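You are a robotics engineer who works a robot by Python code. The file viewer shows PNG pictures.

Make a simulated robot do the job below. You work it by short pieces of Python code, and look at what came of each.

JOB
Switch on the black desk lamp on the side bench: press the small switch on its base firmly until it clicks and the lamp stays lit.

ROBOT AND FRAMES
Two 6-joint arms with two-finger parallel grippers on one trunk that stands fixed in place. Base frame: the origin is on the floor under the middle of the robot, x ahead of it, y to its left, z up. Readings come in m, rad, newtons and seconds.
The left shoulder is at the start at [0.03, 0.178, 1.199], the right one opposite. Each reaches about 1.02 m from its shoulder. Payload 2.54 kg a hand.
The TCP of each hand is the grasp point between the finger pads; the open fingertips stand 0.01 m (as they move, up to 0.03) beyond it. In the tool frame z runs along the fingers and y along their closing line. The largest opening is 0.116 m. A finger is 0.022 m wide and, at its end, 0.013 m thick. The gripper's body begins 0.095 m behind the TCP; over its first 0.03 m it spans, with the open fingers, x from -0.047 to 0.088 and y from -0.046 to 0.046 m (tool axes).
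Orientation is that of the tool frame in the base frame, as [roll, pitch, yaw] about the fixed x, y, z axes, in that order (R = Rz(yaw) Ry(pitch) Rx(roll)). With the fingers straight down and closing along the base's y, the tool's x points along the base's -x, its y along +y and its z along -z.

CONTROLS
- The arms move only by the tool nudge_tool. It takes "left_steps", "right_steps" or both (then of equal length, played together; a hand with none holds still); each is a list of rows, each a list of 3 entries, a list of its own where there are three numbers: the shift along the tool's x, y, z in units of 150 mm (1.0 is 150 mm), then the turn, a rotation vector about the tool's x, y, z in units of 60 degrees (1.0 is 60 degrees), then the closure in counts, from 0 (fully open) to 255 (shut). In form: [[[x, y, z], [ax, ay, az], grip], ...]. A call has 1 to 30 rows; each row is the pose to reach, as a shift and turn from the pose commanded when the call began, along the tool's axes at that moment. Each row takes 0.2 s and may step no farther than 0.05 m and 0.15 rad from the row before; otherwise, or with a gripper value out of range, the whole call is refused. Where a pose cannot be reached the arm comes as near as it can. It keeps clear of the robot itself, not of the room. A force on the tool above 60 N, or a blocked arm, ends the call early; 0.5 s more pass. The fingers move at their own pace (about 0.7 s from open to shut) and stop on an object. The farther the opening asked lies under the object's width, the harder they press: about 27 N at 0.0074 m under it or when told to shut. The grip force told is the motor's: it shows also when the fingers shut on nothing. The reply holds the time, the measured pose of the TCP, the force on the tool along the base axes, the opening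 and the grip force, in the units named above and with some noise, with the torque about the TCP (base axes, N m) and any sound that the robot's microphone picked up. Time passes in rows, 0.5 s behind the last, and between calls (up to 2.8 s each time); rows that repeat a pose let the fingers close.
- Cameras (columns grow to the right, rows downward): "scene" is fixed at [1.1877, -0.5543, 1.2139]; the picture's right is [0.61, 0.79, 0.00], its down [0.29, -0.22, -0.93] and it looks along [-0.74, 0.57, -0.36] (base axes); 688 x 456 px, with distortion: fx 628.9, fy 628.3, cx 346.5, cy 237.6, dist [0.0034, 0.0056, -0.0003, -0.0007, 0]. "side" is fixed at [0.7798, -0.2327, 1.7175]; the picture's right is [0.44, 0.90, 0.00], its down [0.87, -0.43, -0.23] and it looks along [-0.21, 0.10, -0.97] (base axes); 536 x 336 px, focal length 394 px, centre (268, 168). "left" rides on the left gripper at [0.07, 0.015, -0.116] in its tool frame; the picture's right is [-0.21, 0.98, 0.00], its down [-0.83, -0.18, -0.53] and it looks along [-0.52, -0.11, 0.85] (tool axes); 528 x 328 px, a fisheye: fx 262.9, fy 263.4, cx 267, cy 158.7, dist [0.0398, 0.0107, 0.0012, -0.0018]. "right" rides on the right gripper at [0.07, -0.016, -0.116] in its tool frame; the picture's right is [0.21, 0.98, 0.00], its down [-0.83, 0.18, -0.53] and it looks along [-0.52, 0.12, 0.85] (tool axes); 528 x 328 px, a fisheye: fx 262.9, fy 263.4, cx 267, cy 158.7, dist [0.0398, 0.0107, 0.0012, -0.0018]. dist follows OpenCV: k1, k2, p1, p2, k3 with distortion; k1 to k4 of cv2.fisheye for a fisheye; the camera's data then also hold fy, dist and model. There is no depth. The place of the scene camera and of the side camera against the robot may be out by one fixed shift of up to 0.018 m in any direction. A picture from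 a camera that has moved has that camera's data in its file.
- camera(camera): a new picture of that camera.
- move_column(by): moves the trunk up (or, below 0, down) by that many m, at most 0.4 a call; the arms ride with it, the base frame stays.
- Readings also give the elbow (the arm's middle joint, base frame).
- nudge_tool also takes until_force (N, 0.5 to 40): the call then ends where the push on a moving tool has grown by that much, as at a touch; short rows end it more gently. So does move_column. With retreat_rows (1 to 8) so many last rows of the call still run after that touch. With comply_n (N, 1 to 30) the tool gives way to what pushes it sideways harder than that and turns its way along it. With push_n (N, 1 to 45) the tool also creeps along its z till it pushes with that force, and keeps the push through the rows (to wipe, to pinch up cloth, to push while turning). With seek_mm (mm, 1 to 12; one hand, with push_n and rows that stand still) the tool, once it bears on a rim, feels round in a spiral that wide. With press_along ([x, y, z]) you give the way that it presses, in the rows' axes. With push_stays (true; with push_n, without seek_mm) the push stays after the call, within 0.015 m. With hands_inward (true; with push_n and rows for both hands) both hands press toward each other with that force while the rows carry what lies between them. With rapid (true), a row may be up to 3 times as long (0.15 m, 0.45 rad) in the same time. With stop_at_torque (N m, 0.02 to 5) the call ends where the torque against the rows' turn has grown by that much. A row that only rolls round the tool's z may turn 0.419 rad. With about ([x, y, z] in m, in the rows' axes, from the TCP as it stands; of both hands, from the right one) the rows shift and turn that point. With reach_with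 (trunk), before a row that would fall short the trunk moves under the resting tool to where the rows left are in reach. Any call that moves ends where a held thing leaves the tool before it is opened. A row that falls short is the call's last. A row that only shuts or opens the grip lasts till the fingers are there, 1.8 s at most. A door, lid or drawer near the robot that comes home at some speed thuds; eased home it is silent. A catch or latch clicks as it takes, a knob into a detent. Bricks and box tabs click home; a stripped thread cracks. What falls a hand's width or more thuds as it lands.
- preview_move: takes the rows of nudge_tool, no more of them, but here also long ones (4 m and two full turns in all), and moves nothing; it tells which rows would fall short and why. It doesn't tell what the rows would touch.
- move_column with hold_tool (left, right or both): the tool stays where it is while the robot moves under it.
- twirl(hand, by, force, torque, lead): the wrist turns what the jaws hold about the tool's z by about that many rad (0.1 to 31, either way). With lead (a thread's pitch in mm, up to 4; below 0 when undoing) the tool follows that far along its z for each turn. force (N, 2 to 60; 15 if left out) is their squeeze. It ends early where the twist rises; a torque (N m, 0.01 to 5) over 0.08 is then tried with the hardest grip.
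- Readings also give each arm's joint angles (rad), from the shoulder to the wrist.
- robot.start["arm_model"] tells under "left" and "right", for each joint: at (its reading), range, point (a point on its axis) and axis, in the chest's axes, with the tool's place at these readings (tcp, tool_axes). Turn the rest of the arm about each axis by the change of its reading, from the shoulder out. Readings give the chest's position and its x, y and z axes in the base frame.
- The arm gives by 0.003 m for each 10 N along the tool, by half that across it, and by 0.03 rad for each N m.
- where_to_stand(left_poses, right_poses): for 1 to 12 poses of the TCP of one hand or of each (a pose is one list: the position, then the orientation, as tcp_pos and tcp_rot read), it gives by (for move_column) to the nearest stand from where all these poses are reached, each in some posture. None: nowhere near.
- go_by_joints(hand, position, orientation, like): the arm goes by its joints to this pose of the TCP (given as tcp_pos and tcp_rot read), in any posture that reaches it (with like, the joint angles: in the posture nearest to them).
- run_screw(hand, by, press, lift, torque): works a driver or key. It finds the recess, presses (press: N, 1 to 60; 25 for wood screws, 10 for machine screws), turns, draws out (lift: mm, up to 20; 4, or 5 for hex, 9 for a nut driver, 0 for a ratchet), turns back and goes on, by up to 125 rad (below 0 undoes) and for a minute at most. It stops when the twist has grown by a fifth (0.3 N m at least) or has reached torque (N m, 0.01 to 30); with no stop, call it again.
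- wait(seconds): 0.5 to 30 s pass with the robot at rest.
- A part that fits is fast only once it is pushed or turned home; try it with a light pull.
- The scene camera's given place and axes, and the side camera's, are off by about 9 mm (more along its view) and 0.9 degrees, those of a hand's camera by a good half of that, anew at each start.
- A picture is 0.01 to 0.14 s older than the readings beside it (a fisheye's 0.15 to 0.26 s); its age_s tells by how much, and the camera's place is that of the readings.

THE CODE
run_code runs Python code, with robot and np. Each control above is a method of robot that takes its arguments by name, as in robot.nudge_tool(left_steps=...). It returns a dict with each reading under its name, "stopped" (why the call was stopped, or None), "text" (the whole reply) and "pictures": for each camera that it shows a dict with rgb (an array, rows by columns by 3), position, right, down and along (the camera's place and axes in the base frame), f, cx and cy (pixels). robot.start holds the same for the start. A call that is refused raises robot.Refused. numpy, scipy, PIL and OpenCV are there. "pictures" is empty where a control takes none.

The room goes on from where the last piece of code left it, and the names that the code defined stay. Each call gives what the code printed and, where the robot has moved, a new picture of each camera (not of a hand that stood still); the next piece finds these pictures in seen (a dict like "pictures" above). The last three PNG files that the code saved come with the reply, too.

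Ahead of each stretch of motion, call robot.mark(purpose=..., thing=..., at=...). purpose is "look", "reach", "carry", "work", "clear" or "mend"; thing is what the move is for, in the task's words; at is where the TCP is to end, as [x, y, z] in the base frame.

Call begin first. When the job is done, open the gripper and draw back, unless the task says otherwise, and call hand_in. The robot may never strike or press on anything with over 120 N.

Request:
begin()

```text
The code runs in /workdir/runs/start0.
time: 0.0
left_tcp_pos: [0.5382, 0.0944, 1.1308]
left_tcp_rot: [-3.141, 0.0, 3.141]
left_contact_force: [0.0, -0.2, -0.5]
left_torque: [-0.06, -0.04, -0.02]
left_width: 0.1161
left_grasp_force: 0.1
left_joint angles: [-0.164, 0.353, 0.0, 2.054, 0.0, 1.569, 0.164]
left_elbow: [0.1509, 0.1579, 1.5325]
right_tcp_pos: [0.4501, -0.2824, 1.0447]
right_tcp_rot: [3.141, -0.003, 3.141]
right_contact_force: [-0.6, -0.6, -0.1]
right_torque: [0.02, 0.01, -0.02]
right_width: 0.1161
right_grasp_force: 0.0
right_joint angles: [0.244, 0.318, 0.0, 2.407, 0.0, 1.569, -0.244]
right_elbow: [0.1367, -0.2063, 1.5339]
trunk travel left (down, up): [-0.247, 0.293]
chest position: [0.004, -0.0005, 1.1977]
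chest axes: [[1.0, 0.0002, -0.0027], [-0.0002, 1.0, 0.0005], [0.0027, -0.0005, 1.0]]
at 0 s; pictures: scene, right, left, side
```

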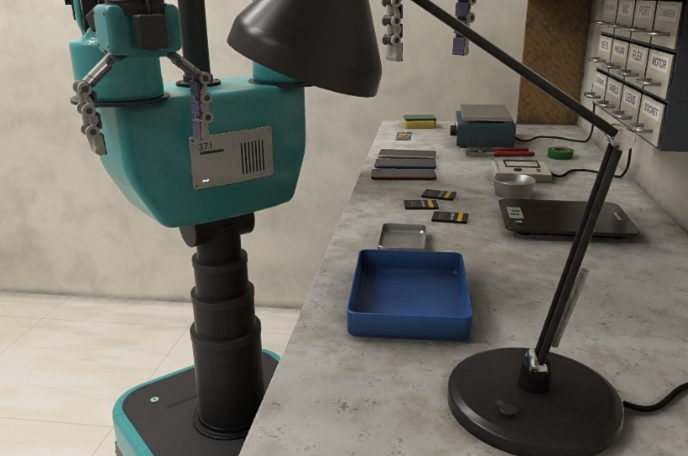

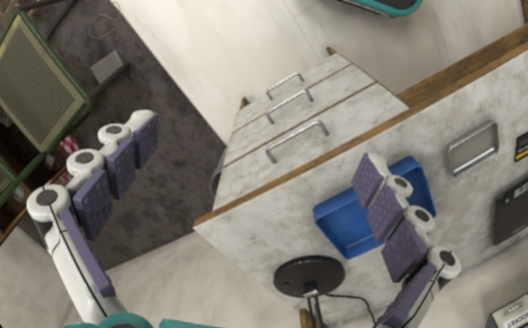

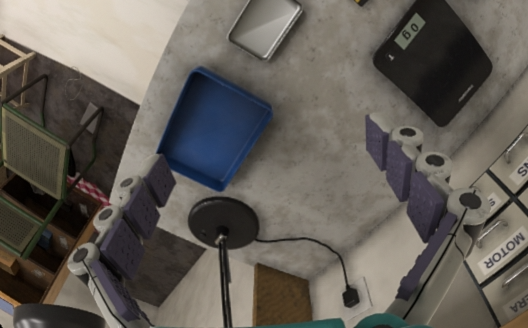

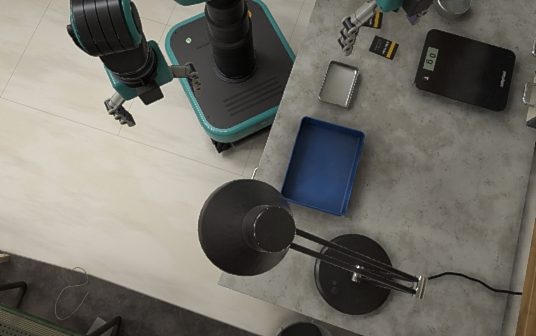

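```python
from PIL import Image
import cv2
P=robot.start['pictures']
for k,v in P.items():
    print(k,{a:(b if a!='rgb' else b.shape) for a,b in v.items()})
def crop(pic,box,s,name):
    im=Image.fromarray(pic['rgb']).crop(box)
    im=im.resize((im.width*s,im.height*s),Image.BICUBIC); im.save(name)
def cropg(pic,box,s,name,g=0.6):
    a=(255*(pic['rgb']/255.)**g).astype(np.uint8)
    im=Image.fromarray(a).crop(box)
    im=im.resize((im.width*s,im.height*s),Image.BICUBIC); im.save(name)
cropg(P['scene'],(430,320,650,456),5,'a.png')
cropg(P['side'],(290,215,440,325),7,'b.png')
cropg(P['left'],(170,180,290,270),8,'c.png')
print(robot.start['arm_model'])
```

```text
scene {'position': array([ 1.1877, -0.5543,  1.2139]), 'right': array([0.6135, 0.7897, 0.    ]), 'down': array([ 0.2858, -0.222 , -0.9322]), 'along': array([-0.7361,  0.572 , -0.3619]), 'f': 628.9, 'cx': 346.5, 'cy': 237.6, 'fy': 628.3, 'dist': array([ 0.0034,  0.0056, -0.0003, -0.0007,  0.    ]), 'model': 'radial', 'age_s': 0.117, 'rgb': (456, 688, 3)}
right {'position': array([ 0.3801, -0.2979,  1.1615]), 'right': array([-2.162e-01,  9.763e-01, -3.000e-04]), 'down': array([0.8259, 0.183 , 0.5332]), 'along': array([ 0.5206,  0.1151, -0.846 ]), 'f': 262.9, 'cx': 267.0, 'cy': 158.7, 'fy': 263.4, 'dist': array([ 0.0398,  0.0107,  0.0012, -0.0018]), 'model': 'fisheye', 'age_s': 0.219, 'rgb': (328, 528, 3)}
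left {'position': array([0.4707, 0.1095, 1.2505]), 'right': array([ 0.215 ,  0.9766, -0.0024]), 'down': array([ 0.8265, -0.1806,  0.5332]), 'along': array([ 0.5202, -0.1166, -0.846 ]), 'f': 262.9, 'cx': 267.0, 'cy': 158.7, 'fy': 263.4, 'dist': array([ 0.0398,  0.0107,  0.0012, -0.0018]), 'model': 'fisheye', 'age_s': 0.206, 'rgb': (328, 528, 3)}
side {'position': array([ 0.7798, -0.2327,  1.7175]), 'right': array([0.4373, 0.8993, 0.    ]), 'down': array([ 0.8749, -0.4255, -0.2314]), 'along': array([-0.2081,  0.1012, -0.9729]), 'f': 394.4, 'cx': 268.0, 'cy': 168.0, 'age_s': 0.118, 'rgb': (336, 536, 3)}
{'left': {'at': [-0.16424, 0.35291, 0.0, 2.05355, -0.00017, 1.56888, 0.16441], 'range': [[-2.25147, 2.25147], [-0.90757, 1.46608], [0.0, 0.0], [0.48869, 2.9147], [-2.86234, 2.86234], [-2.00713, 2.00713], [-3.00197, 3.00197]], 'point': [[0.0272, 0.1787, -0.1625], [0.0268, 0.1787, 0.0013], [0.0627, 0.1728, 0.1009], [0.1465, 0.1589, 0.3334], [0.4321, 0.1116, 0.1827], [0.5308, 0.0953, 0.183], [0.5311, 0.0952, 0.118]], 'axis': [[-0.0027, 0.0005, 1.0], [0.0, 0.0, 0.0], [0.0, 0.0, 0.0], [0.0, 0.0, 0.0], [-0.9866, 0.1634, -0.0027], [0.1634, 0.9866, 0.0001], [-0.0045, 0.0006, 1.0]], 'slides': [False, False, False, False, False, False, False], 'tcp': [0.5319, 0.0951, -0.062], 'tool_axes': [[-1.0, -0.0001, -0.0045], [-0.0001, 1.0, -0.0006], [0.0045, -0.0006, -1.0]]}, 'right': {'at': [0.24382, 0.31835, 0.0, 2.40751, 0.00035, 1.56905, -0.244], 'range': [[-2.25147, 2.25147], [-0.90757, 1.46608], [0.0, 0.0], [0.48869, 2.9147], [-2.86234, 2.86234], [-2.00713, 2.00713], [-3.00197, 3.00197]], 'point': [[0.0272, -0.1776, -0.1623], [0.0268, -0.1775, 0.0015], [0.0588, -0.1855, 0.1023], [0.1333, -0.2041, 0.3376], [0.3462, -0.257, 0.0959], [0.4432, -0.2811, 0.0961], [0.4435, -0.2812, 0.0311]], 'axis':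 [[0.0027, -0.0005, -1.0], [0.0, 0.0, 0.0], [0.0, 0.0, 0.0], [0.0, 0.0, 0.0], [0.9704, -0.2414, 0.0027], [0.2414, 0.9704, 0.0005], [0.0043, -0.0006, -1.0]], 'slides': [False, False, False, False, False, False, False], 'tcp': [0.4443, -0.2813, -0.1488], 'tool_axes': [[-1.0, -0.0002, -0.0043], [-0.0002, 1.0, -0.0006], [0.0043, -0.0006, -1.0]]}}
at 0 s; pictures: a.png, b.png, c.png
```

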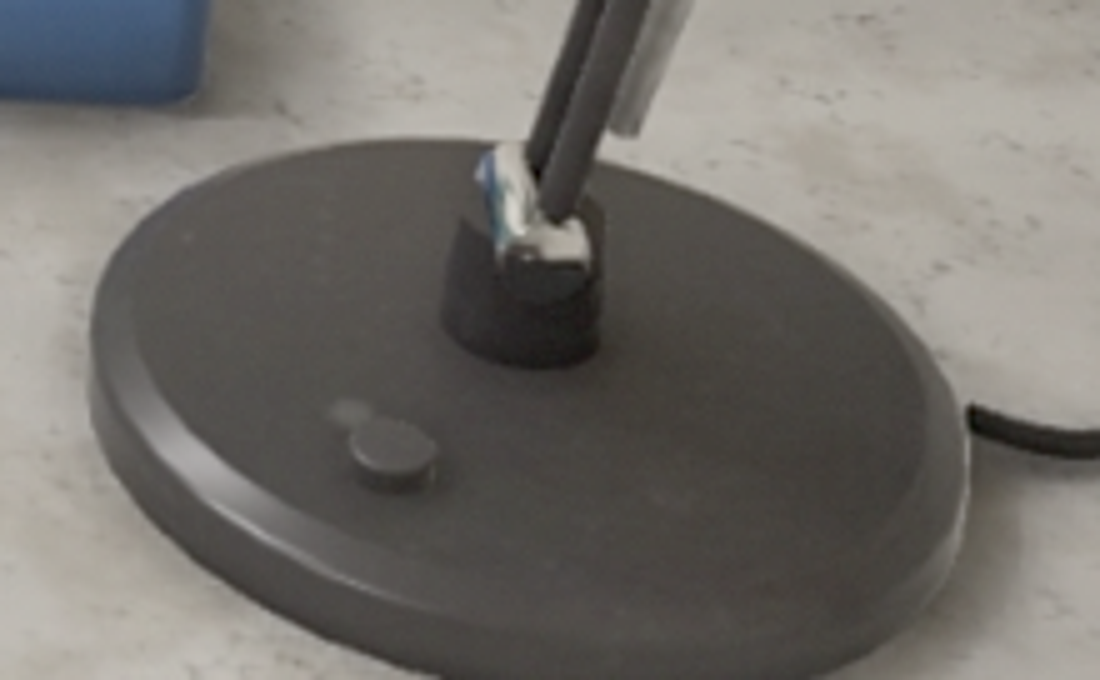

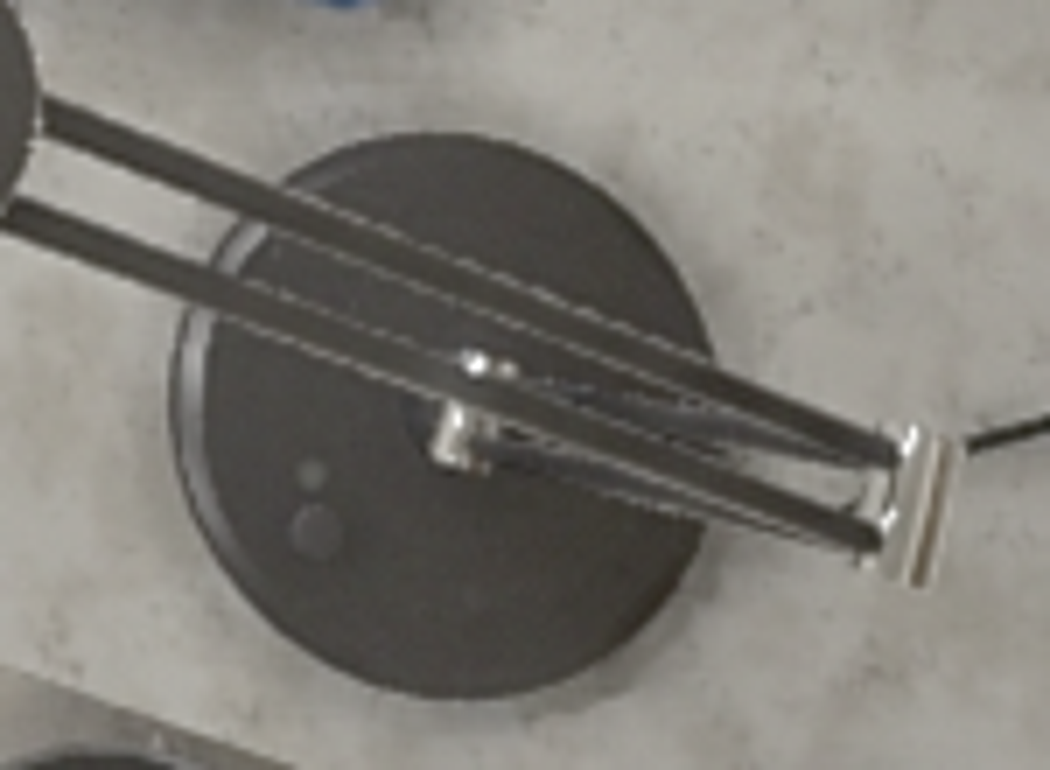

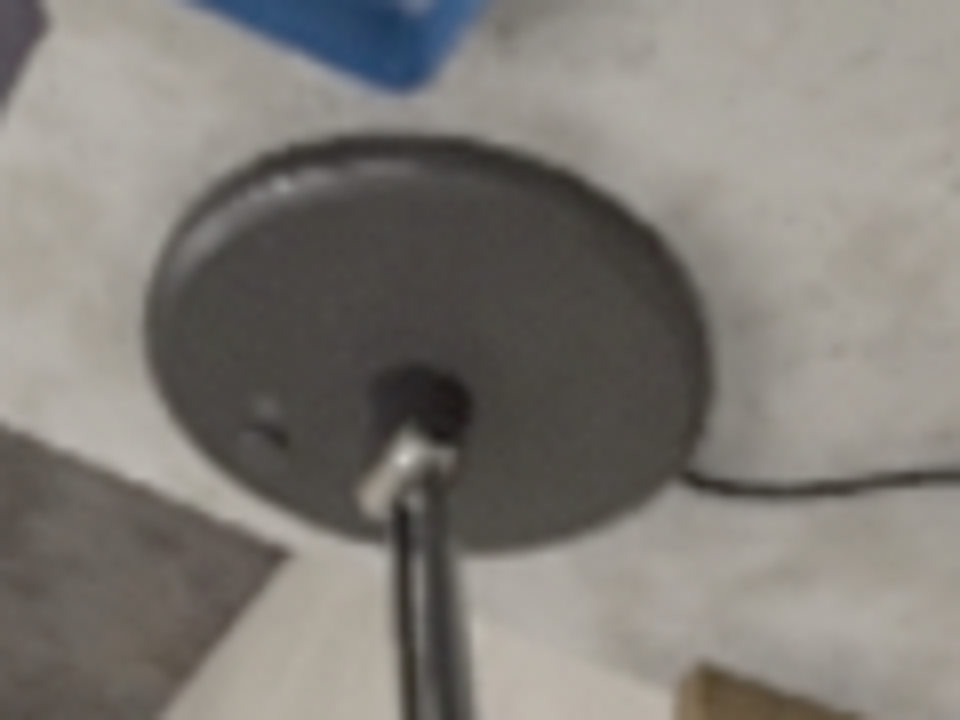

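```python
def Kof(p): return np.array([[p['f'],0,p['cx']],[0,p.get('fy',p['f']),p['cy']],[0,0,1.]])
def ray(p,uv):
    K=Kof(p); pt=np.array([[uv]],float)
    if p.get('model')=='fisheye': n=cv2.fisheye.undistortPoints(pt,K,np.array(p['dist']))[0,0]
    elif 'dist' in p: n=cv2.undistortPoints(pt,K,np.array(p['dist']))[0,0]
    else: n=np.array([(uv[0]-K[0,2])/K[0,0],(uv[1]-K[1,2])/K[1,1]])
    d=n[0]*np.array(p['right'])+n[1]*np.array(p['down'])+np.array(p['along'])
    return np.array(p['position']),d/np.linalg.norm(d)
def proj(p,X):
    X=np.atleast_2d(X).astype(float); R=np.array([p['right'],p['down'],p['along']])
    c=(X-np.array(p['position']))@R.T; K=Kof(p)
    if p.get('model')=='fisheye': return cv2.fisheye.projectPoints(c[:,None],np.zeros(3),np.zeros(3),K,np.array(p['dist']))[0][:,0]
    return cv2.projectPoints(c,np.zeros(3),np.zeros(3),K,np.array(p.get('dist',np.zeros(5))))[0][:,0]
def tri(obs):
    A=np.zeros((3,3));b=np.zeros(3);rs=[]
    for p,uv in obs:
        o,d=ray(p,uv);M=np.eye(3)-np.outer(d,d);A+=M;b+=M@o;rs.append((o,M))
    X=np.linalg.solve(A,b)
    return X,[round(float(np.linalg.norm(M@(X-o))),4) for o,M in rs]
def onz(p,uv,z):
    o,d=ray(p,uv);return o+d*(z-o[2])/d[2]
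np.set_printoptions(precision=4,suppress=True)
S,D,L,Rr=P['scene'],P['side'],P['left'],P['right']
print('switch',tri([(S,(508.1,408.7)),(D,(334.8,290.4)),(L,(202.4,234))]))
print('switch SD',tri([(S,(508.1,408.7)),(D,(334.8,290.4))]))
print('switch SL',tri([(S,(508.1,408.7)),(L,(202.4,234))]))
print('switch DL',tri([(D,(334.8,290.4)),(L,(202.4,234))]))
print('dot',tri([(S,(499.5,402)),(D,(334,282.3)),(L,(202.6,230.6))]))
print('lamp elbow',tri([(S,(615,137)),(D,(421,287))]))
print('lamp pivot',tri([(S,(535,362)),(D,(357,273)),(L,(220.5,237))]))
crop(S,(0,0,688,456),2,'a.png');crop(D,(0,0,536,336),3,'b.png');cropg(Rr,(250,230,380,328),8,'c.png')
```

```text
switch (array([ 0.8914, -0.1339,  0.8495]), [0.0018, 0.0033, 0.005])
switch SD (array([ 0.8932, -0.1325,  0.851 ]), [0.0008, 0.0008])
switch SL (array([ 0.8898, -0.1347,  0.8494]), [0.0034, 0.0034])
switch DL (array([ 0.8916, -0.1348,  0.8477]), [0.0041, 0.0041])
dot (array([ 0.8779, -0.1286,  0.8489]), [0.0011, 0.0032, 0.0038])
lamp elbow (array([ 0.9105, -0.0443,  1.1005]), [0.0032, 0.0032])
lamp pivot (array([ 0.8791, -0.0806,  0.875 ]), [0.0014, 0.0035, 0.0046])
at 0 s; pictures: a.png, b.png, c.png
```

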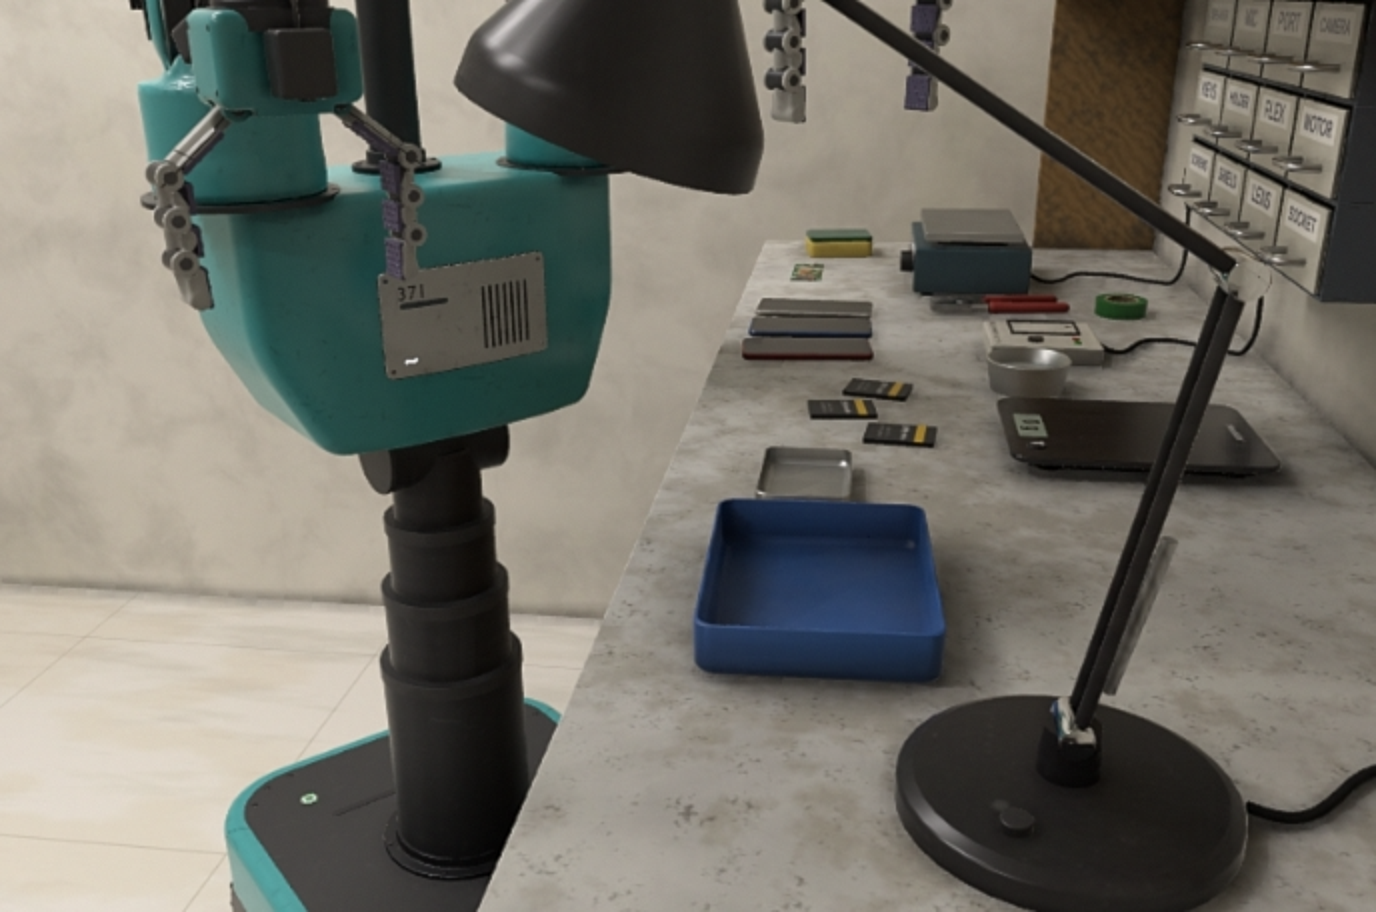

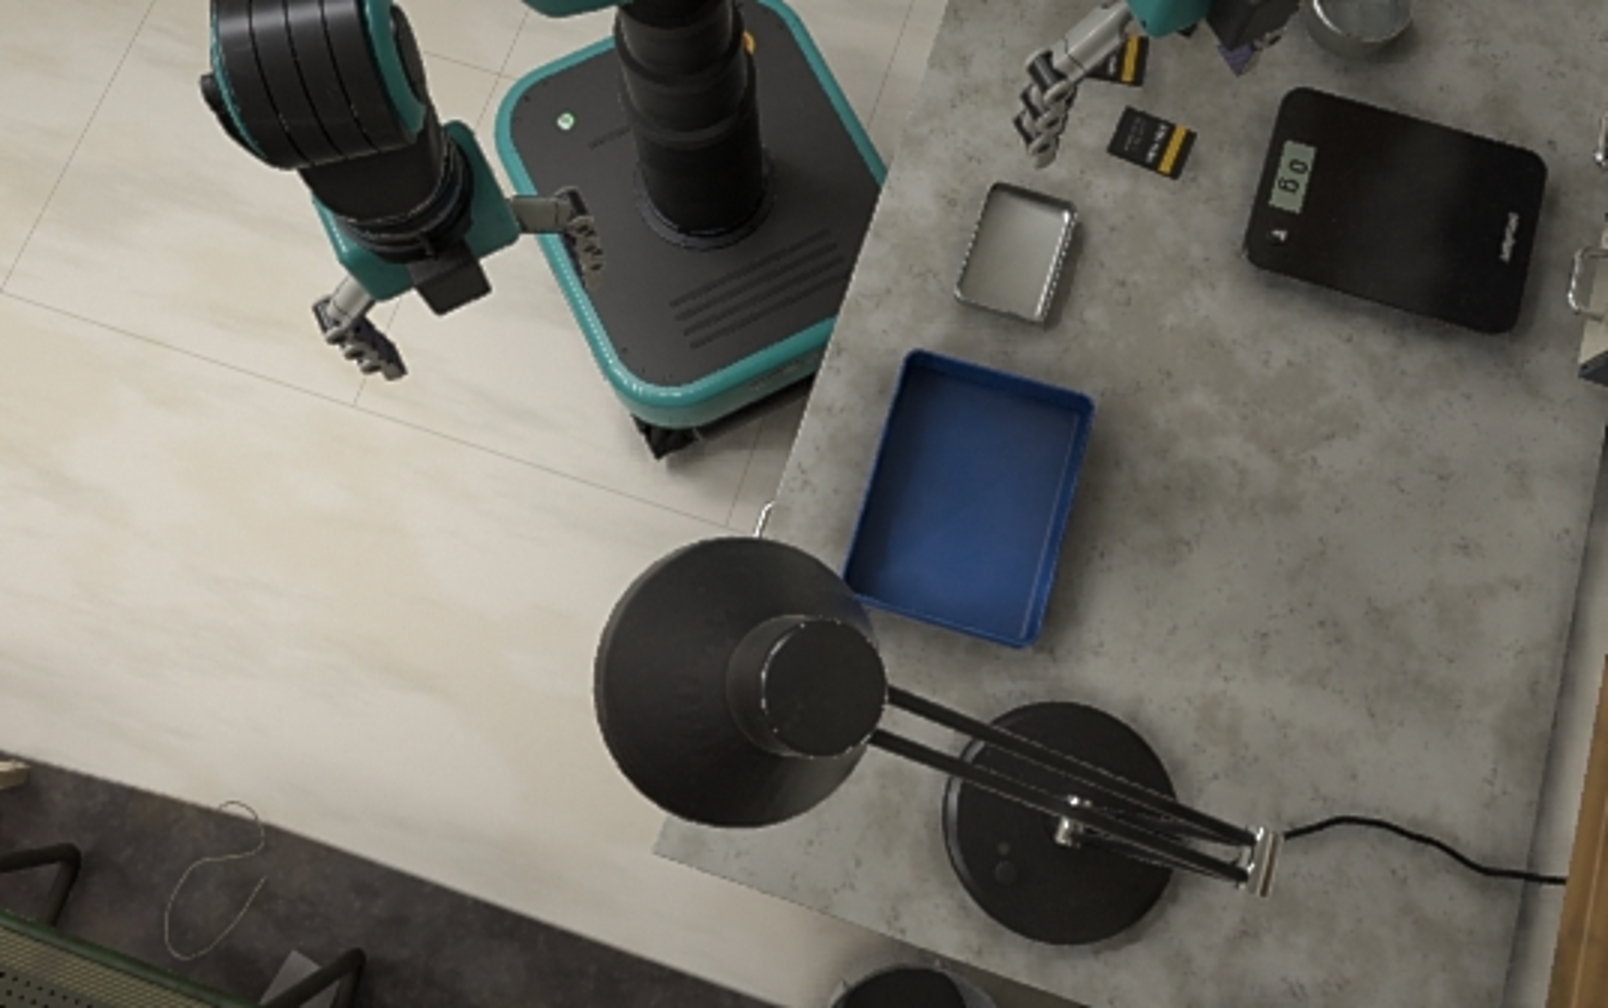

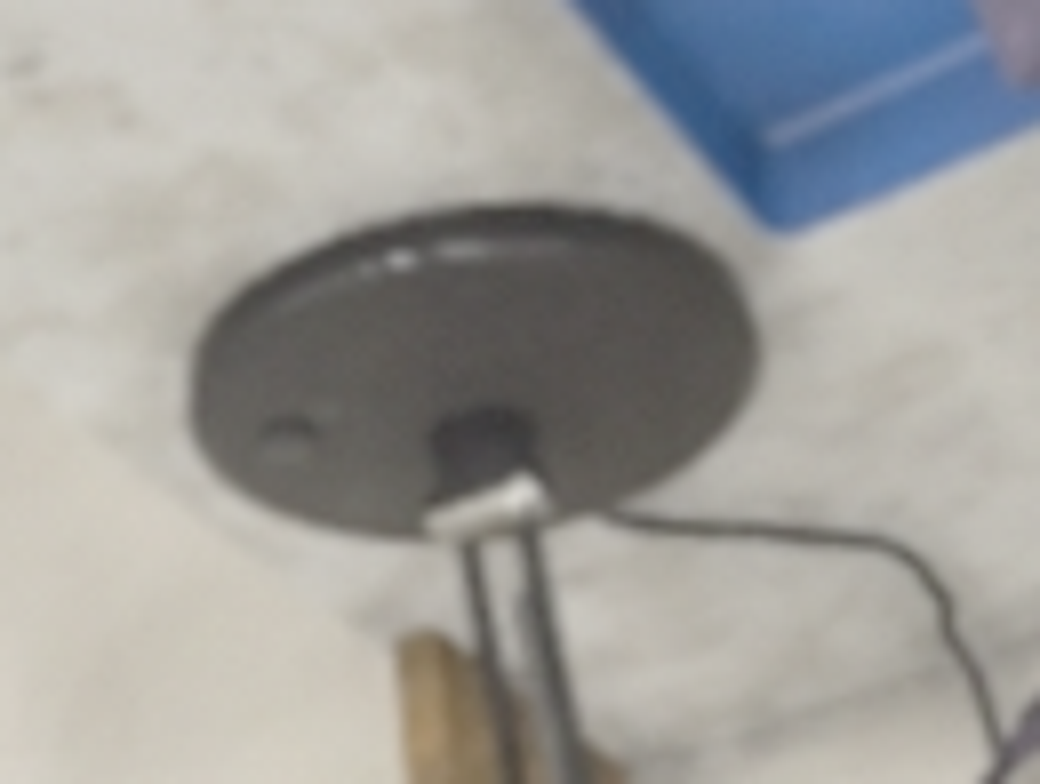

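```python
print('switch 4',tri([(S,(508.1,408.7)),(D,(334.8,290.4)),(L,(202.4,234.7)),(Rr,(285.5,285.3))]))
print('switch LR',tri([(L,(202.4,234.7)),(Rr,(285.5,285.3))]))
print('shade rim centre',tri([(S,(303,66)),(D,(245,227.5))]))
c,_=tri([(S,(303,66)),(D,(245,227.5))])
print('radius',48/394.4*((c-D['position'])@D['along']))
print('tray corners')
for a,b in [((696/2,623/2),(842/3,588/3)),((943/2,632/2),(1030/3,645/3)),((718/2,501/2),(910/3,350/3)),((925/2,506/2),(1093/3,398/3))]:
    print(tri([(S,a),(D,b)]))
print('bench corner',tri([(Rr,(194,226)),(D,(218,284))]))
for uv in [(218,284),(317,0),(362,335)]: print(onz(D,uv,0.825))
for uv in [(314,273),(392,273),(353,234),(354,314)]: print('base',onz(D,uv,0.84))
from scipy.spatial.transform import Rotation as Ro
sw=np.array([0.891,-0.134,0.85])
def ori(az,tilt,roll=0):
    # fingers lean 'tilt' from straight down toward azimuth az
    R0=np.diag([-1.,1,-1])
    return Ro.from_euler('z',az,degrees=True).as_matrix()@Ro.from_euler('y',-tilt,degrees=True).as_matrix()@R0@Ro.from_euler('z',roll,degrees=True).as_matrix()
def pose(p,R): return list(map(float,p))+list(map(float,Ro.from_matrix(R).as_euler('xyz')))
for az,t in [(0,0),(0,15),(0,30),(0,45),(20,30),(20,45),(-20,30)]:
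    R=ori(az,t)
    r=robot.where_to_stand(right_poses=[pose(sw-0.02*R[:,2],R)])
    print(az,t,R[:,2],r['text'])
```

```text
switch 4 (array([ 0.8927, -0.1364,  0.8491]), [0.0036, 0.0049, 0.0031, 0.0057])
switch LR (array([ 0.8947, -0.1408,  0.845 ]), [0.0009, 0.0009])
shade rim centre (array([ 0.7233, -0.2411,  1.1557]), [0.0002, 0.0002])
radius 0.06785298517192305
tray corners
(array([ 0.6658, -0.1464,  0.8628]), [0.0, 0.0])
(array([ 0.7634, -0.0421,  0.8637]), [0.0014, 0.0014])
(array([ 0.5239, -0.0166,  0.862 ]), [0.0011, 0.0011])
(array([0.6216, 0.0934, 0.8617]), [0.0047, 0.0047])
bench corner (array([ 0.7744, -0.3543,  0.816 ]), [0.0021, 0.0021])
[ 0.7745 -0.351   0.825 ]
[0.2424 0.1697 0.825 ]
[ 1.002  -0.1199  0.825 ]
base [ 0.8441 -0.154   0.84  ]
base [ 0.9175 -0.0031  0.84  ]
base [ 0.808  -0.0386  0.84  ]
base [ 0.9548 -0.1168  0.84  ]
0 0 [ 0.  0. -1.] by: None
0 15 [ 0.2588  0.     -0.9659] by: None
0 30 [ 0.5    0.    -0.866] by: -0.1
0 45 [ 0.7071  0.     -0.7071] by: -0.1
20 30 [ 0.4698  0.171  -0.866 ] by: -0.1
20 45 [ 0.6645  0.2418 -0.7071] by: -0.1
-20 30 [ 0.4698 -0.171  -0.866 ] by: None
at 0 s; pictures: scene, side
```

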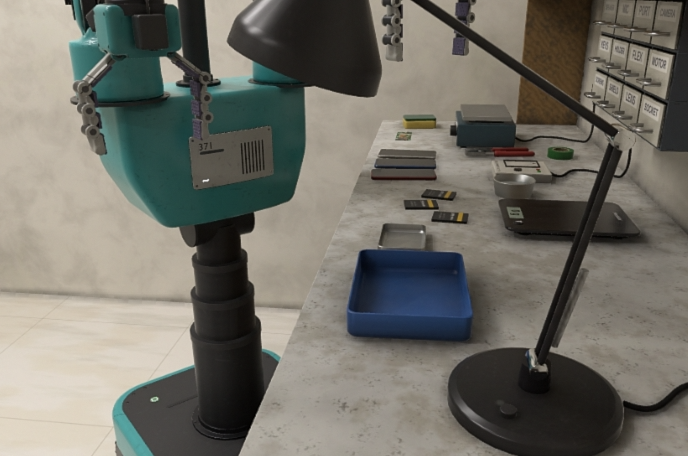

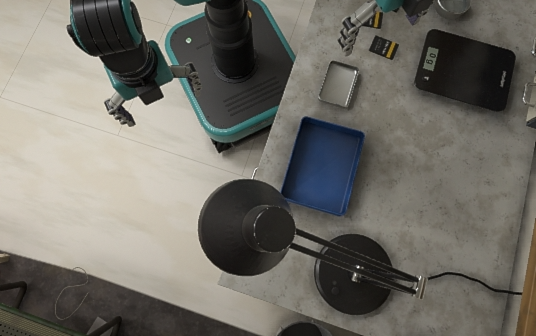

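```python
from scipy.optimize import least_squares
sp=np.array([(456,80),(470,100),(520,123),(600,163),(680,186),(740,193),(756,185)])/2
dp=np.array([(595,690),(622,595),(680,547),(740,537),(810,555),(858,600),(622,772),(680,816),(740,828),(810,810),(858,760)])/3
def circ(x,n=720):
    nrm=np.array([x[4],x[5],1]);nrm/=np.linalg.norm(nrm)
    a=np.cross(nrm,[1,0,0]);a/=np.linalg.norm(a);b=np.cross(nrm,a)
    t=np.linspace(0,2*np.pi,n)
    return x[:3]+x[3]*(np.outer(np.cos(t),a)+np.outer(np.sin(t),b))
def res(x):
    C=circ(x,2000);o=[]
    for p,pts in((S,sp),(D,dp)):
        u=proj(p,C);o+=list(np.linalg.norm(pts[:,None]-u[None],axis=2).min(1))
    return o
f=least_squares(res,[0.723,-0.241,1.156,0.068,0.25,0.25],x_scale=[.01,.01,.01,.01,.1,.1],diff_step=1e-3)
print(f.x,np.round(f.fun,1));rim=circ(f.x,120);print('lowest',rim[rim[:,2].argmin()],'ymax',rim[rim[:,1].argmax()],'xmin',rim[rim[:,0].argmin()])
# fingertip check of the fixed cameras
print('R -y tip',tri([(S,(197/2,307/2)),(D,(396/3,372/3))]),'expected',[0.4501,-0.2824-0.0645,1.0347])
print('R +y tip',tri([(S,(402/2,278/2)),(D,(594/3,270/3))]),'expected',[0.4501,-0.2824+0.0645,1.0347])
print('L -y tip',tri([(S,(790/2,121/2)),(D,(1043/3,160/3))]),'expected',[0.5382,0.0944-0.0645,1.1208])
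print('L +y tip',tri([(S,(921/2,109/2)),(D,(1240/3,66/3))]),'expected',[0.5382,0.0944+0.0645,1.1208])
cropg(S,(50,0,250,170),6,'a.png',0.8);cropg(D,(50,0,220,140),7,'b.png',0.7);crop(Rr,(0,0,528,328),2,'c.png')
```

```text
[ 0.724  -0.238   1.1582  0.0686  0.2951  0.2173] [0.  1.2 2.2 0.7 0.7 0.8 1.3 0.1 0.7 0.5 0.8 0.4 0.4 0.1 0.9 0.4 1.2 1. ]
lowest [ 0.7756 -0.1994  1.1346] ymax [ 0.7205 -0.1709  1.1446] xmin [ 0.6581 -0.2349  1.1769]
R -y tip (array([ 0.4556, -0.3462,  1.0434]), [0.0015, 0.0015]) expected [0.4501, -0.3469, 1.0347]
R +y tip (array([ 0.4451, -0.2134,  1.0404]), [0.0005, 0.0005]) expected [0.4501, -0.21789999999999998, 1.0347]
L -y tip (array([0.5378, 0.0318, 1.1301]), [0.0011, 0.0011]) expected [0.5382, 0.029899999999999996, 1.1208]
L +y tip (array([0.5362, 0.1596, 1.1306]), [0.0025, 0.0025]) expected [0.5382, 0.15889999999999999, 1.1208]
at 0 s; pictures: a.png, b.png, c.png
```

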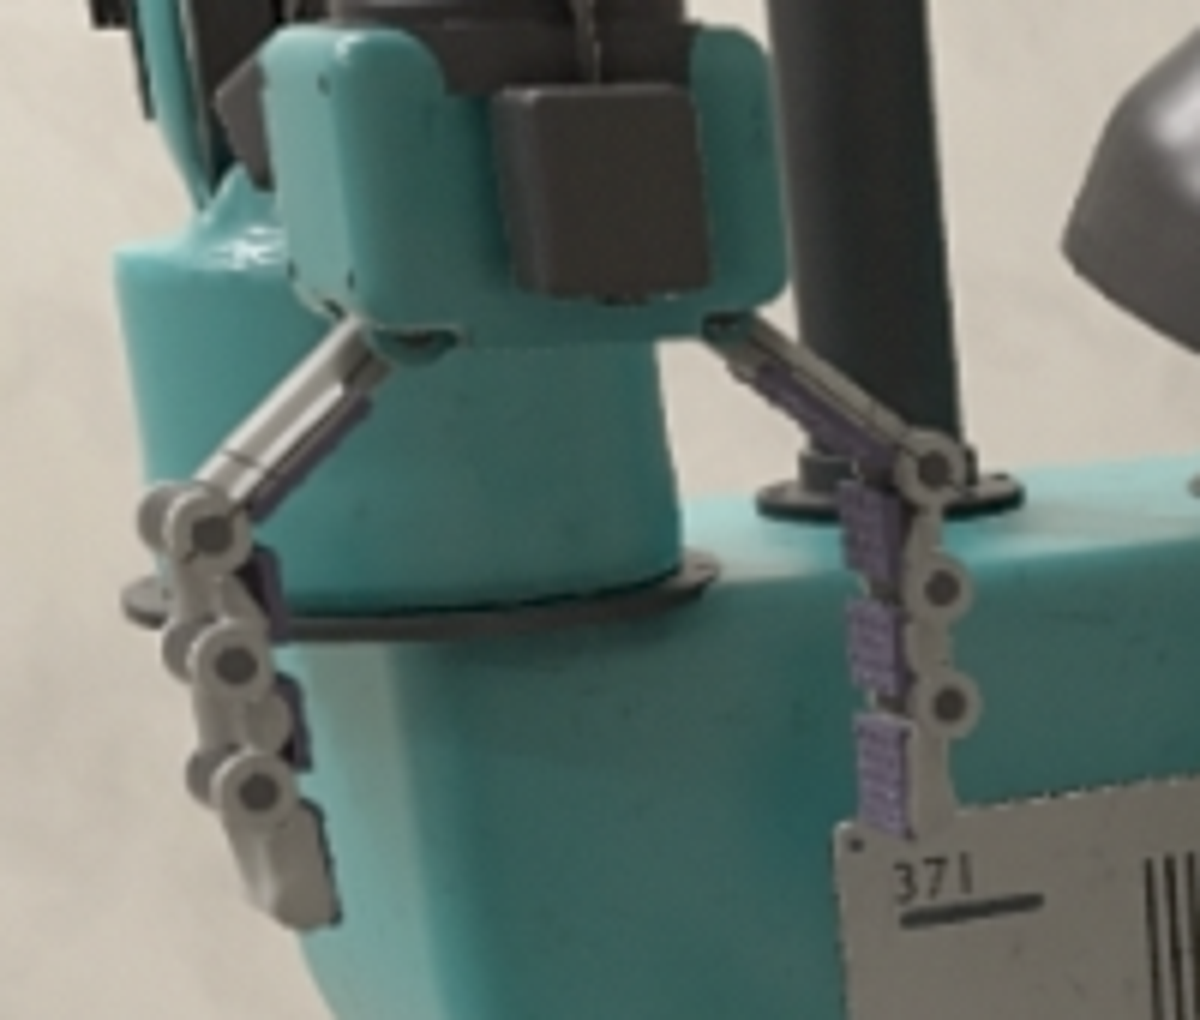

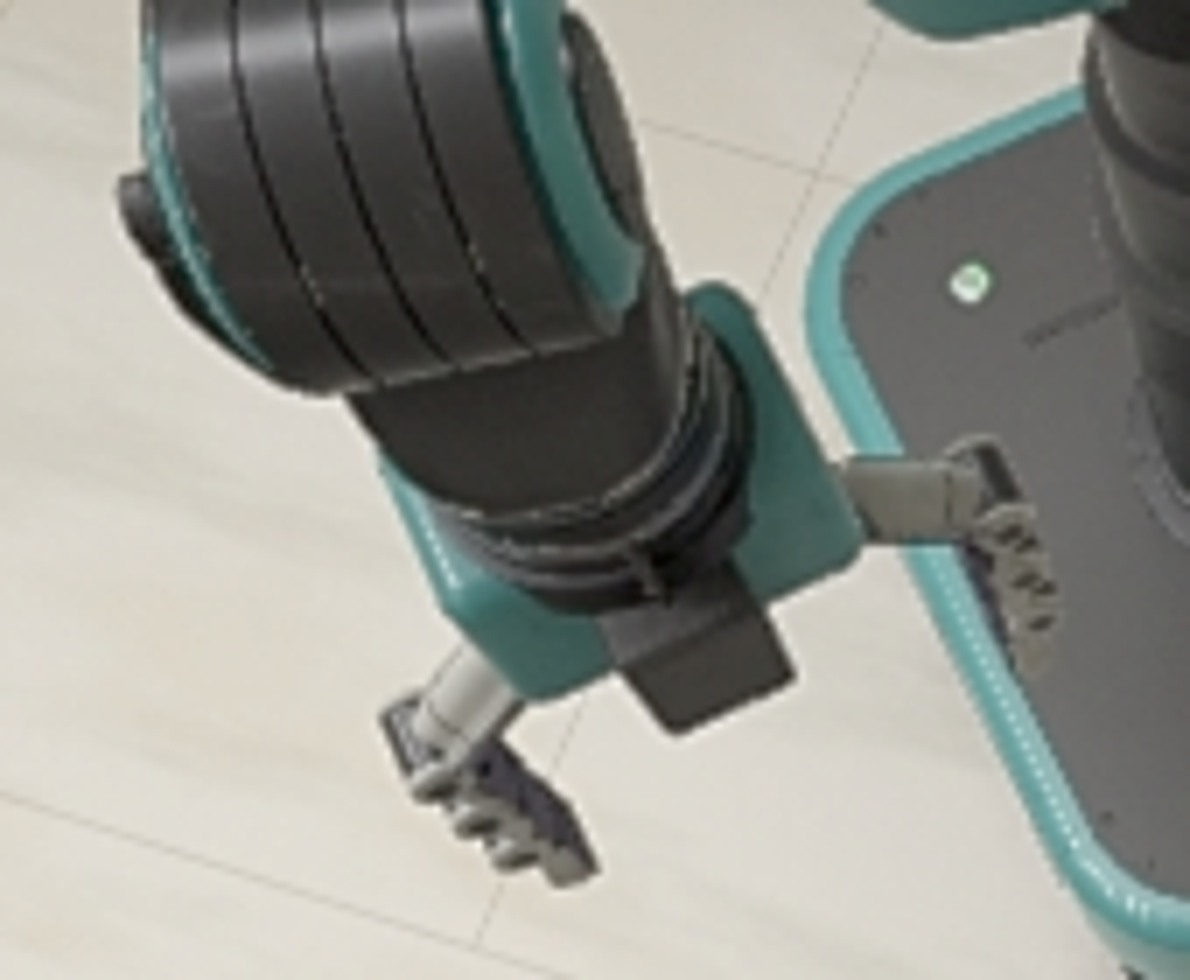

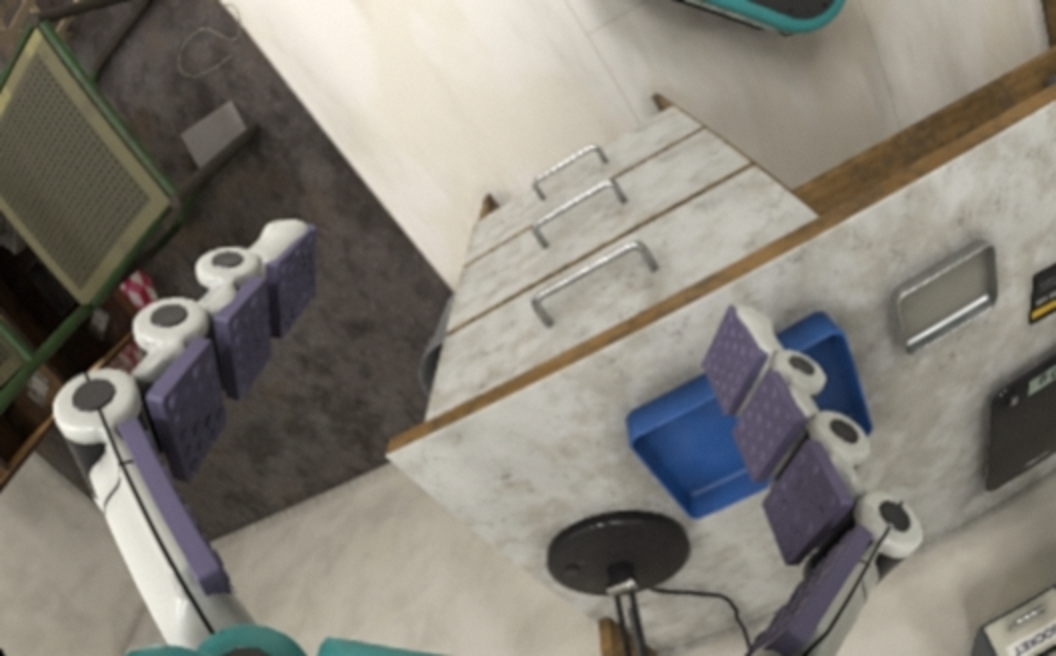

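```python
for uv in [(305,90),(305,150),(294,199),(270,176)]:
    o,d=ray(S,uv)
    print([ (o+d*(x-o[0])/d[0]).round(3) for x in (0.03,0.08,0.13)])
rim2=rim-[0,0,0.007]
sw=np.array([0.893,-0.136,0.844])
def arm(p,R,zs):
    w=p-0.245*R[:,2];sh=np.array([0.031,-0.178,zs]);h=(w-sh)*[1,1,0];r=np.linalg.norm(h);h/=r
    m=w-0.1*h;r-=0.1;dz=m[2]-zs;d=np.hypot(r,dz);a=np.arctan2(r,dz)
    q2=a-np.arccos((0.3535**2+d*d-0.326**2)/(2*0.3535*d));e=sh+0.3535*(np.sin(q2)*h+[0,0,np.cos(q2)])
    q4=np.arctan2((m-e)@h,m[2]-e[2])
    return w,m,e,q2,q4
def seg(a,b,n=20): return np.linspace(a,b,n)
def mind(A,B): return np.linalg.norm(A[:,None]-B[None],axis=2).min()
tray=np.array([[0.666,-0.146,0.857],[0.763,-0.042,0.857],[0.622,0.093,0.857],[0.524,-0.017,0.857]])
trayp=np.vstack([seg(tray[i],tray[(i+1)%4],40) for i in range(4)])
rods=np.vstack([seg(np.array([0.879,-0.081,0.87])+s*np.array([.008,-.008,0]),np.array([0.9105,-0.044,1.095])+s*np.array([.008,-.008,0]),40) for s in(-1,1)])
def box(x,y,z): return np.array([[a,b,c] for a in np.linspace(*x,5) for b in np.linspace(*y,5) for c in np.linspace(*z,5)])
body=box((-0.047,0.088),(-0.046,0.046),(-0.14,-0.095))
def clear(p,R,zs):
    w,m,e,q2,q4=arm(p,R,zs);B=p+body@R.T
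    return dict(w=w.round(3),shade=round(mind(np.vstack([seg(p,w),seg(w,m),seg(m,e)]),rim2),3),tray=round(mind(B,trayp),3),low=round(B[:,2].min(),3),rod=round(mind(B,rods),3),q=(round(q2,2),round(q4,2)))
for t in (38,42,45,48):
    for az in (-10,-5,0):
        R=ori(az,t);p=sw-R@[0.01,0,0.02]
        print(t,az,clear(p,R,1.1))
```

```text
[array([0.03 , 0.231, 1.018]), array([0.08 , 0.197, 1.026]), array([0.13 , 0.163, 1.035])]
[array([0.03 , 0.227, 0.885]), array([0.08 , 0.193, 0.899]), array([0.13 , 0.159, 0.913])]
[array([0.03 , 0.193, 0.776]), array([0.08 , 0.161, 0.795]), array([0.13 , 0.129, 0.814])]
[array([0.03 , 0.133, 0.84 ]), array([0.08 , 0.103, 0.857]), array([0.13 , 0.073, 0.873])]
38 -10 {'w': array([ 0.74 , -0.109,  1.059]), 'shade': np.float64(0.098), 'tray': np.float64(0.038), 'low': np.float64(0.887), 'rod': np.float64(0.028), 'q': (np.float64(1.21), np.float64(2.1))}
38 -5 {'w': array([ 0.738, -0.122,  1.059]), 'shade': np.float64(0.09), 'tray': np.float64(0.04), 'low': np.float64(0.887), 'rod': np.float64(0.033), 'q': (np.float64(1.2), np.float64(2.11))}
38 0 {'w': array([ 0.738, -0.136,  1.059]), 'shade': np.float64(0.083), 'tray': np.float64(0.043), 'low': np.float64(0.887), 'rod': np.float64(0.037), 'q': (np.float64(1.2), np.float64(2.12))}
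42 -10 {'w': array([ 0.726, -0.106,  1.048]), 'shade': np.float64(0.109), 'tray': np.float64(0.029), 'low': np.float64(0.877), 'rod': np.float64(0.032), 'q': (np.float64(1.19), np.float64(2.17))}
42 -5 {'w': array([ 0.724, -0.121,  1.048]), 'shade': np.float64(0.101), 'tray': np.float64(0.032), 'low': np.float64(0.877), 'rod': np.float64(0.037), 'q': (np.float64(1.18), np.float64(2.18))}
42 0 {'w': array([ 0.723, -0.136,  1.048]), 'shade': np.float64(0.094), 'tray': np.float64(0.036), 'low': np.float64(0.877), 'rod': np.float64(0.041), 'q': (np.float64(1.18), np.float64(2.18))}
45 -10 {'w': array([ 0.715, -0.105,  1.038]), 'shade': np.float64(0.118), 'tray': np.float64(0.024), 'low': np.float64(0.87), 'rod': np.float64(0.035), 'q': (np.float64(1.18), np.float64(2.21))}
45 -5 {'w': array([ 0.713, -0.12 ,  1.038]), 'shade': np.float64(0.111), 'tray': np.float64(0.027), 'low': np.float64(0.87), 'rod': np.float64(0.04), 'q': (np.float64(1.17), np.float64(2.22))}
45 0 {'w': array([ 0.713, -0.136,  1.038]), 'shade': np.float64(0.104), 'tray': np.float64(0.031), 'low': np.float64(0.87), 'rod': np.float64(0.045), 'q': (np.float64(1.17), np.float64(2.23))}
48 -10 {'w': array([ 0.706, -0.103,  1.029]), 'shade': np.float64(0.129), 'tray': np.float64(0.018), 'low': np.float64(0.863), 'rod': np.float64(0.038), 'q': (np.float64(1.18), np.float64(2.26))}
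48 -5 {'w': array([ 0.703, -0.119,  1.029]), 'shade': np.float64(0.121), 'tray': np.float64(0.021), 'low': np.float64(0.863), 'rod': np.float64(0.044), 'q': (np.float64(1.17), np.float64(2.27))}
48 0 {'w': array([ 0.703, -0.136,  1.029]), 'shade': np.float64(0.115), 'tray': np.float64(0.025), 'low': np.float64(0.863), 'rod': np.float64(0.049), 'q': (np.float64(1.16), np.float64(2.28))}
at 0 s; pictures: none, as the robot has not moved
```

```python
Rg=ori(-5,44)
pre=np.array([0.80,-0.128,0.893])
robot.mark(purpose='reach',thing='switch on the base of the black desk lamp',at=pre.tolist())
r=robot.move_column(by=-0.1);print(r['text'])
def cur(r): return np.array(r['right_tcp_pos']),Ro.from_euler('xyz',r['right_tcp_rot']).as_matrix()
def rows(p0,R0,poses,g):
    return [[(R0.T@(p-p0)/0.15).tolist(),(Ro.from_matrix(R0.T@R).as_rotvec()/(np.pi/3)).tolist(),int(g[i] if np.ndim(g) else g)] for i,(p,R) in enumerate(poses)]
p0,R0=cur(r);rv=Ro.from_matrix(R0.T@Rg).as_rotvec()
N=16;poses=[]
c1=p0+[0.1,0.08,-0.01];c2=pre-[0.12,0.0,-0.005]
for i in range(1,N+1):
    s=0.5-0.5*np.cos(np.pi*i/N)
    p=(1-s)**3*p0+3*(1-s)**2*s*c1+3*(1-s)*s*s*c2+s**3*pre
    R=R0@Ro.from_rotvec(rv*(1-(1-s)**1.3)).as_matrix();poses.append((p,R));print(p,clear(p,R,1.1))
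st=rows(p0,R0,poses,[min(255,40*(i+1)) for i in range(N)])
print(robot.preview_move(right_steps=st)['text'])
```

```text
time: 1.9
left_tcp_pos: [0.5379, 0.094, 1.0308]
left_tcp_rot: [-3.141, -0.002, 3.141]
left_contact_force: [-0.5, -0.3, -0.3]
left_torque: [0.01, 0.03, -0.04]
left_width: 0.1161
left_grasp_force: 0.0
left_joint angles: [-0.164, 0.354, 0.0, 2.051, 0.0, 1.571, 0.164]
left_elbow: [0.1509, 0.1574, 1.429]
right_tcp_pos: [0.4507, -0.282, 0.9452]
right_tcp_rot: [3.141, -0.003, 3.141]
right_contact_force: [-0.2, 0.4, -0.3]
right_torque: [0.01, -0.01, -0.04]
right_width: 0.1161
right_grasp_force: 0.1
right_joint angles: [0.244, 0.318, 0.0, 2.403, 0.0, 1.571, -0.244]
right_elbow: [0.1345, -0.2054, 1.433]
trunk travel left (down, up): [-0.147, 0.393]
chest position: [0.0022, 0.0, 1.0964]
chest axes: [[1.0, 0.0, -0.0027], [0.0, 1.0, 0.0005], [0.0027, -0.0005, 1.0]]
[ 0.4536 -0.2797  0.9449] {'w': array([ 0.452, -0.28 ,  1.19 ]), 'shade': np.float64(0.21), 'tray': np.float64(0.254), 'low': np.float64(1.039), 'rod': np.float64(0.429), 'q': (np.float64(0.34), np.float64(2.42))}
[ 0.4622 -0.2729  0.9439] {'w': array([ 0.454, -0.273,  1.189]), 'shade': np.float64(0.206), 'tray': np.float64(0.248), 'low': np.float64(1.036), 'rod': np.float64(0.421), 'q': (np.float64(0.34), np.float64(2.42))}
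[ 0.4766 -0.2619  0.9421] {'w': array([ 0.457, -0.261,  1.186]), 'shade': np.float64(0.201), 'tray': np.float64(0.239), 'low': np.float64(1.03), 'rod': np.float64(0.408), 'q': (np.float64(0.35), np.float64(2.43))}
[ 0.4964 -0.2475  0.9392] {'w': array([ 0.462, -0.246,  1.182]), 'shade': np.float64(0.193), 'tray': np.float64(0.226), 'low': np.float64(1.021), 'rod': np.float64(0.389), 'q': (np.float64(0.36), np.float64(2.44))}
[ 0.5213 -0.2303  0.9352] {'w': array([ 0.47 , -0.228,  1.175]), 'shade': np.float64(0.183), 'tray': np.float64(0.21), 'low': np.float64(1.009), 'rod': np.float64(0.366), 'q': (np.float64(0.39), np.float64(2.45))}
[ 0.5505 -0.2116  0.9299] {'w': array([ 0.48 , -0.208,  1.165]), 'shade': np.float64(0.173), 'tray': np.float64(0.194), 'low': np.float64(0.995), 'rod': np.float64(0.34), 'q': (np.float64(0.43), np.float64(2.47))}
[ 0.5832 -0.1928  0.9238] {'w': array([ 0.494, -0.187,  1.152]), 'shade': np.float64(0.162), 'tray': np.float64(0.172), 'low': np.float64(0.98), 'rod': np.float64(0.31), 'q': (np.float64(0.49), np.float64(2.49))}
[ 0.6178 -0.175   0.9172] {'w': array([ 0.51 , -0.168,  1.137]), 'shade': np.float64(0.154), 'tray': np.float64(0.142), 'low': np.float64(0.964), 'rod': np.float64(0.279), 'q': (np.float64(0.56), np.float64(2.51))}
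[ 0.6531 -0.1595  0.9108] {'w': array([ 0.529, -0.15 ,  1.122]), 'shade': np.float64(0.146), 'tray': np.float64(0.109), 'low': np.float64(0.948), 'rod': np.float64(0.248), 'q': (np.float64(0.63), np.float64(2.51))}
[ 0.6874 -0.1472  0.9051] {'w': array([ 0.549, -0.136,  1.107]), 'shade': np.float64(0.141), 'tray': np.float64(0.082), 'low': np.float64(0.933), 'rod': np.float64(0.217), 'q': (np.float64(0.7), np.float64(2.51))}
[ 0.719  -0.1382  0.9005] {'w': array([ 0.57 , -0.126,  1.094]), 'shade': np.float64(0.136), 'tray': np.float64(0.065), 'low': np.float64(0.922), 'rod': np.float64(0.19), 'q': (np.float64(0.77), np.float64(2.5))}
[ 0.7468 -0.1325  0.8971] {'w': array([ 0.589, -0.119,  1.084]), 'shade': np.float64(0.132), 'tray': np.float64(0.056), 'low': np.float64(0.912), 'rod': np.float64(0.165), 'q': (np.float64(0.82), np.float64(2.48))}
[ 0.7695 -0.1295  0.8949] {'w': array([ 0.605, -0.116,  1.076]), 'shade': np.float64(0.127), 'tray': np.float64(0.049), 'low': np.float64(0.906), 'rod': np.float64(0.145), 'q': (np.float64(0.87), np.float64(2.45))}
[ 0.7863 -0.1283  0.8937] {'w': array([ 0.619, -0.114,  1.072]), 'shade': np.float64(0.123), 'tray': np.float64(0.045), 'low': np.float64(0.902), 'rod': np.float64(0.13), 'q': (np.float64(0.9), np.float64(2.43))}
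[ 0.7965 -0.128   0.8932] {'w': array([ 0.627, -0.113,  1.07 ]), 'shade': np.float64(0.12), 'tray': np.float64(0.044), 'low': np.float64(0.901), 'rod': np.float64(0.121), 'q': (np.float64(0.93), np.float64(2.41))}
[ 0.8   -0.128  0.893] {'w': array([ 0.63 , -0.113,  1.069]), 'shade': np.float64(0.118), 'tray': np.float64(0.043), 'low': np.float64(0.9), 'rod': np.float64(0.118), 'q': (np.float64(0.93), np.float64(2.4))}
every row is in reach
at 2 s; pictures: scene, right, left, side
```

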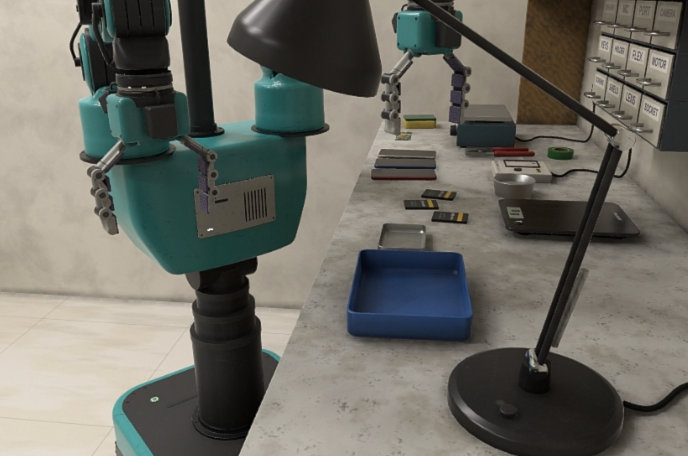

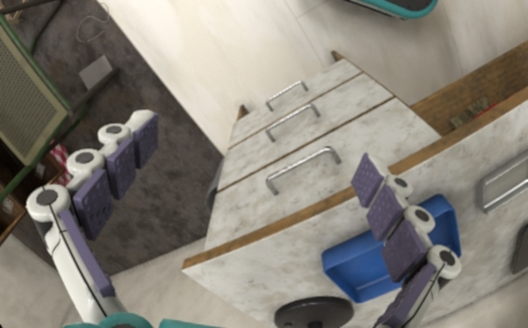

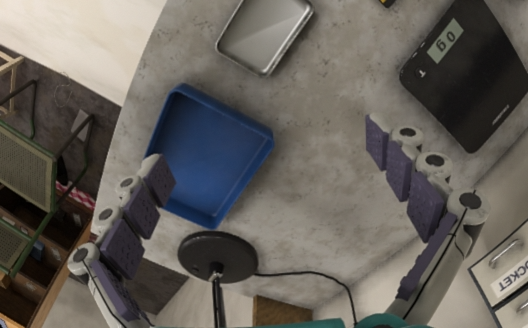

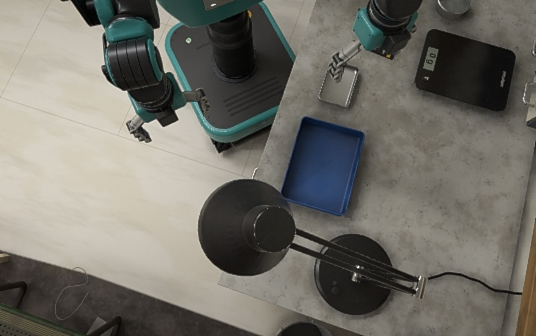

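```python
P1=dict(seen)
r=robot.nudge_tool(right_steps=st);print(r['text'])
```

```text
time: 6.1
left_tcp_pos: [0.5378, 0.0944, 1.0303]
left_tcp_rot: [-3.141, -0.002, 3.141]
left_contact_force: [0.0, 0.0, -0.1]
left_torque: [0.0, 0.0, 0.0]
left_width: 0.1161
left_grasp_force: 0.0
left_joint angles: [-0.164, 0.353, 0.0, 2.053, 0.0, 1.569, 0.166]
left_elbow: [0.151, 0.1564, 1.4296]
right_tcp_pos: [0.7988, -0.1278, 0.8958]
right_tcp_rot: [3.141, 0.768, 3.059]
right_contact_force: [-0.4, 0.2, 0.1]
right_torque: [0.0, -0.01, 0.0]
right_width: 0.0
right_grasp_force: 21.6
right_joint angles: [-0.108, 0.909, 0.0, 2.402, -0.18, 0.819, 0.26]
right_elbow: [0.3053, -0.1491, 1.3134]
right joints allow a turn about the tool's z of: [2.618, -3.142]
trunk travel left (down, up): [-0.147, 0.393]
chest position: [0.0037, -0.0005, 1.0963]
chest axes: [[1.0, 0.0, -0.0034], [0.0, 1.0, 0.0], [0.0034, 0.0, 1.0]]
at 6 s; pictures: scene, right, side
```

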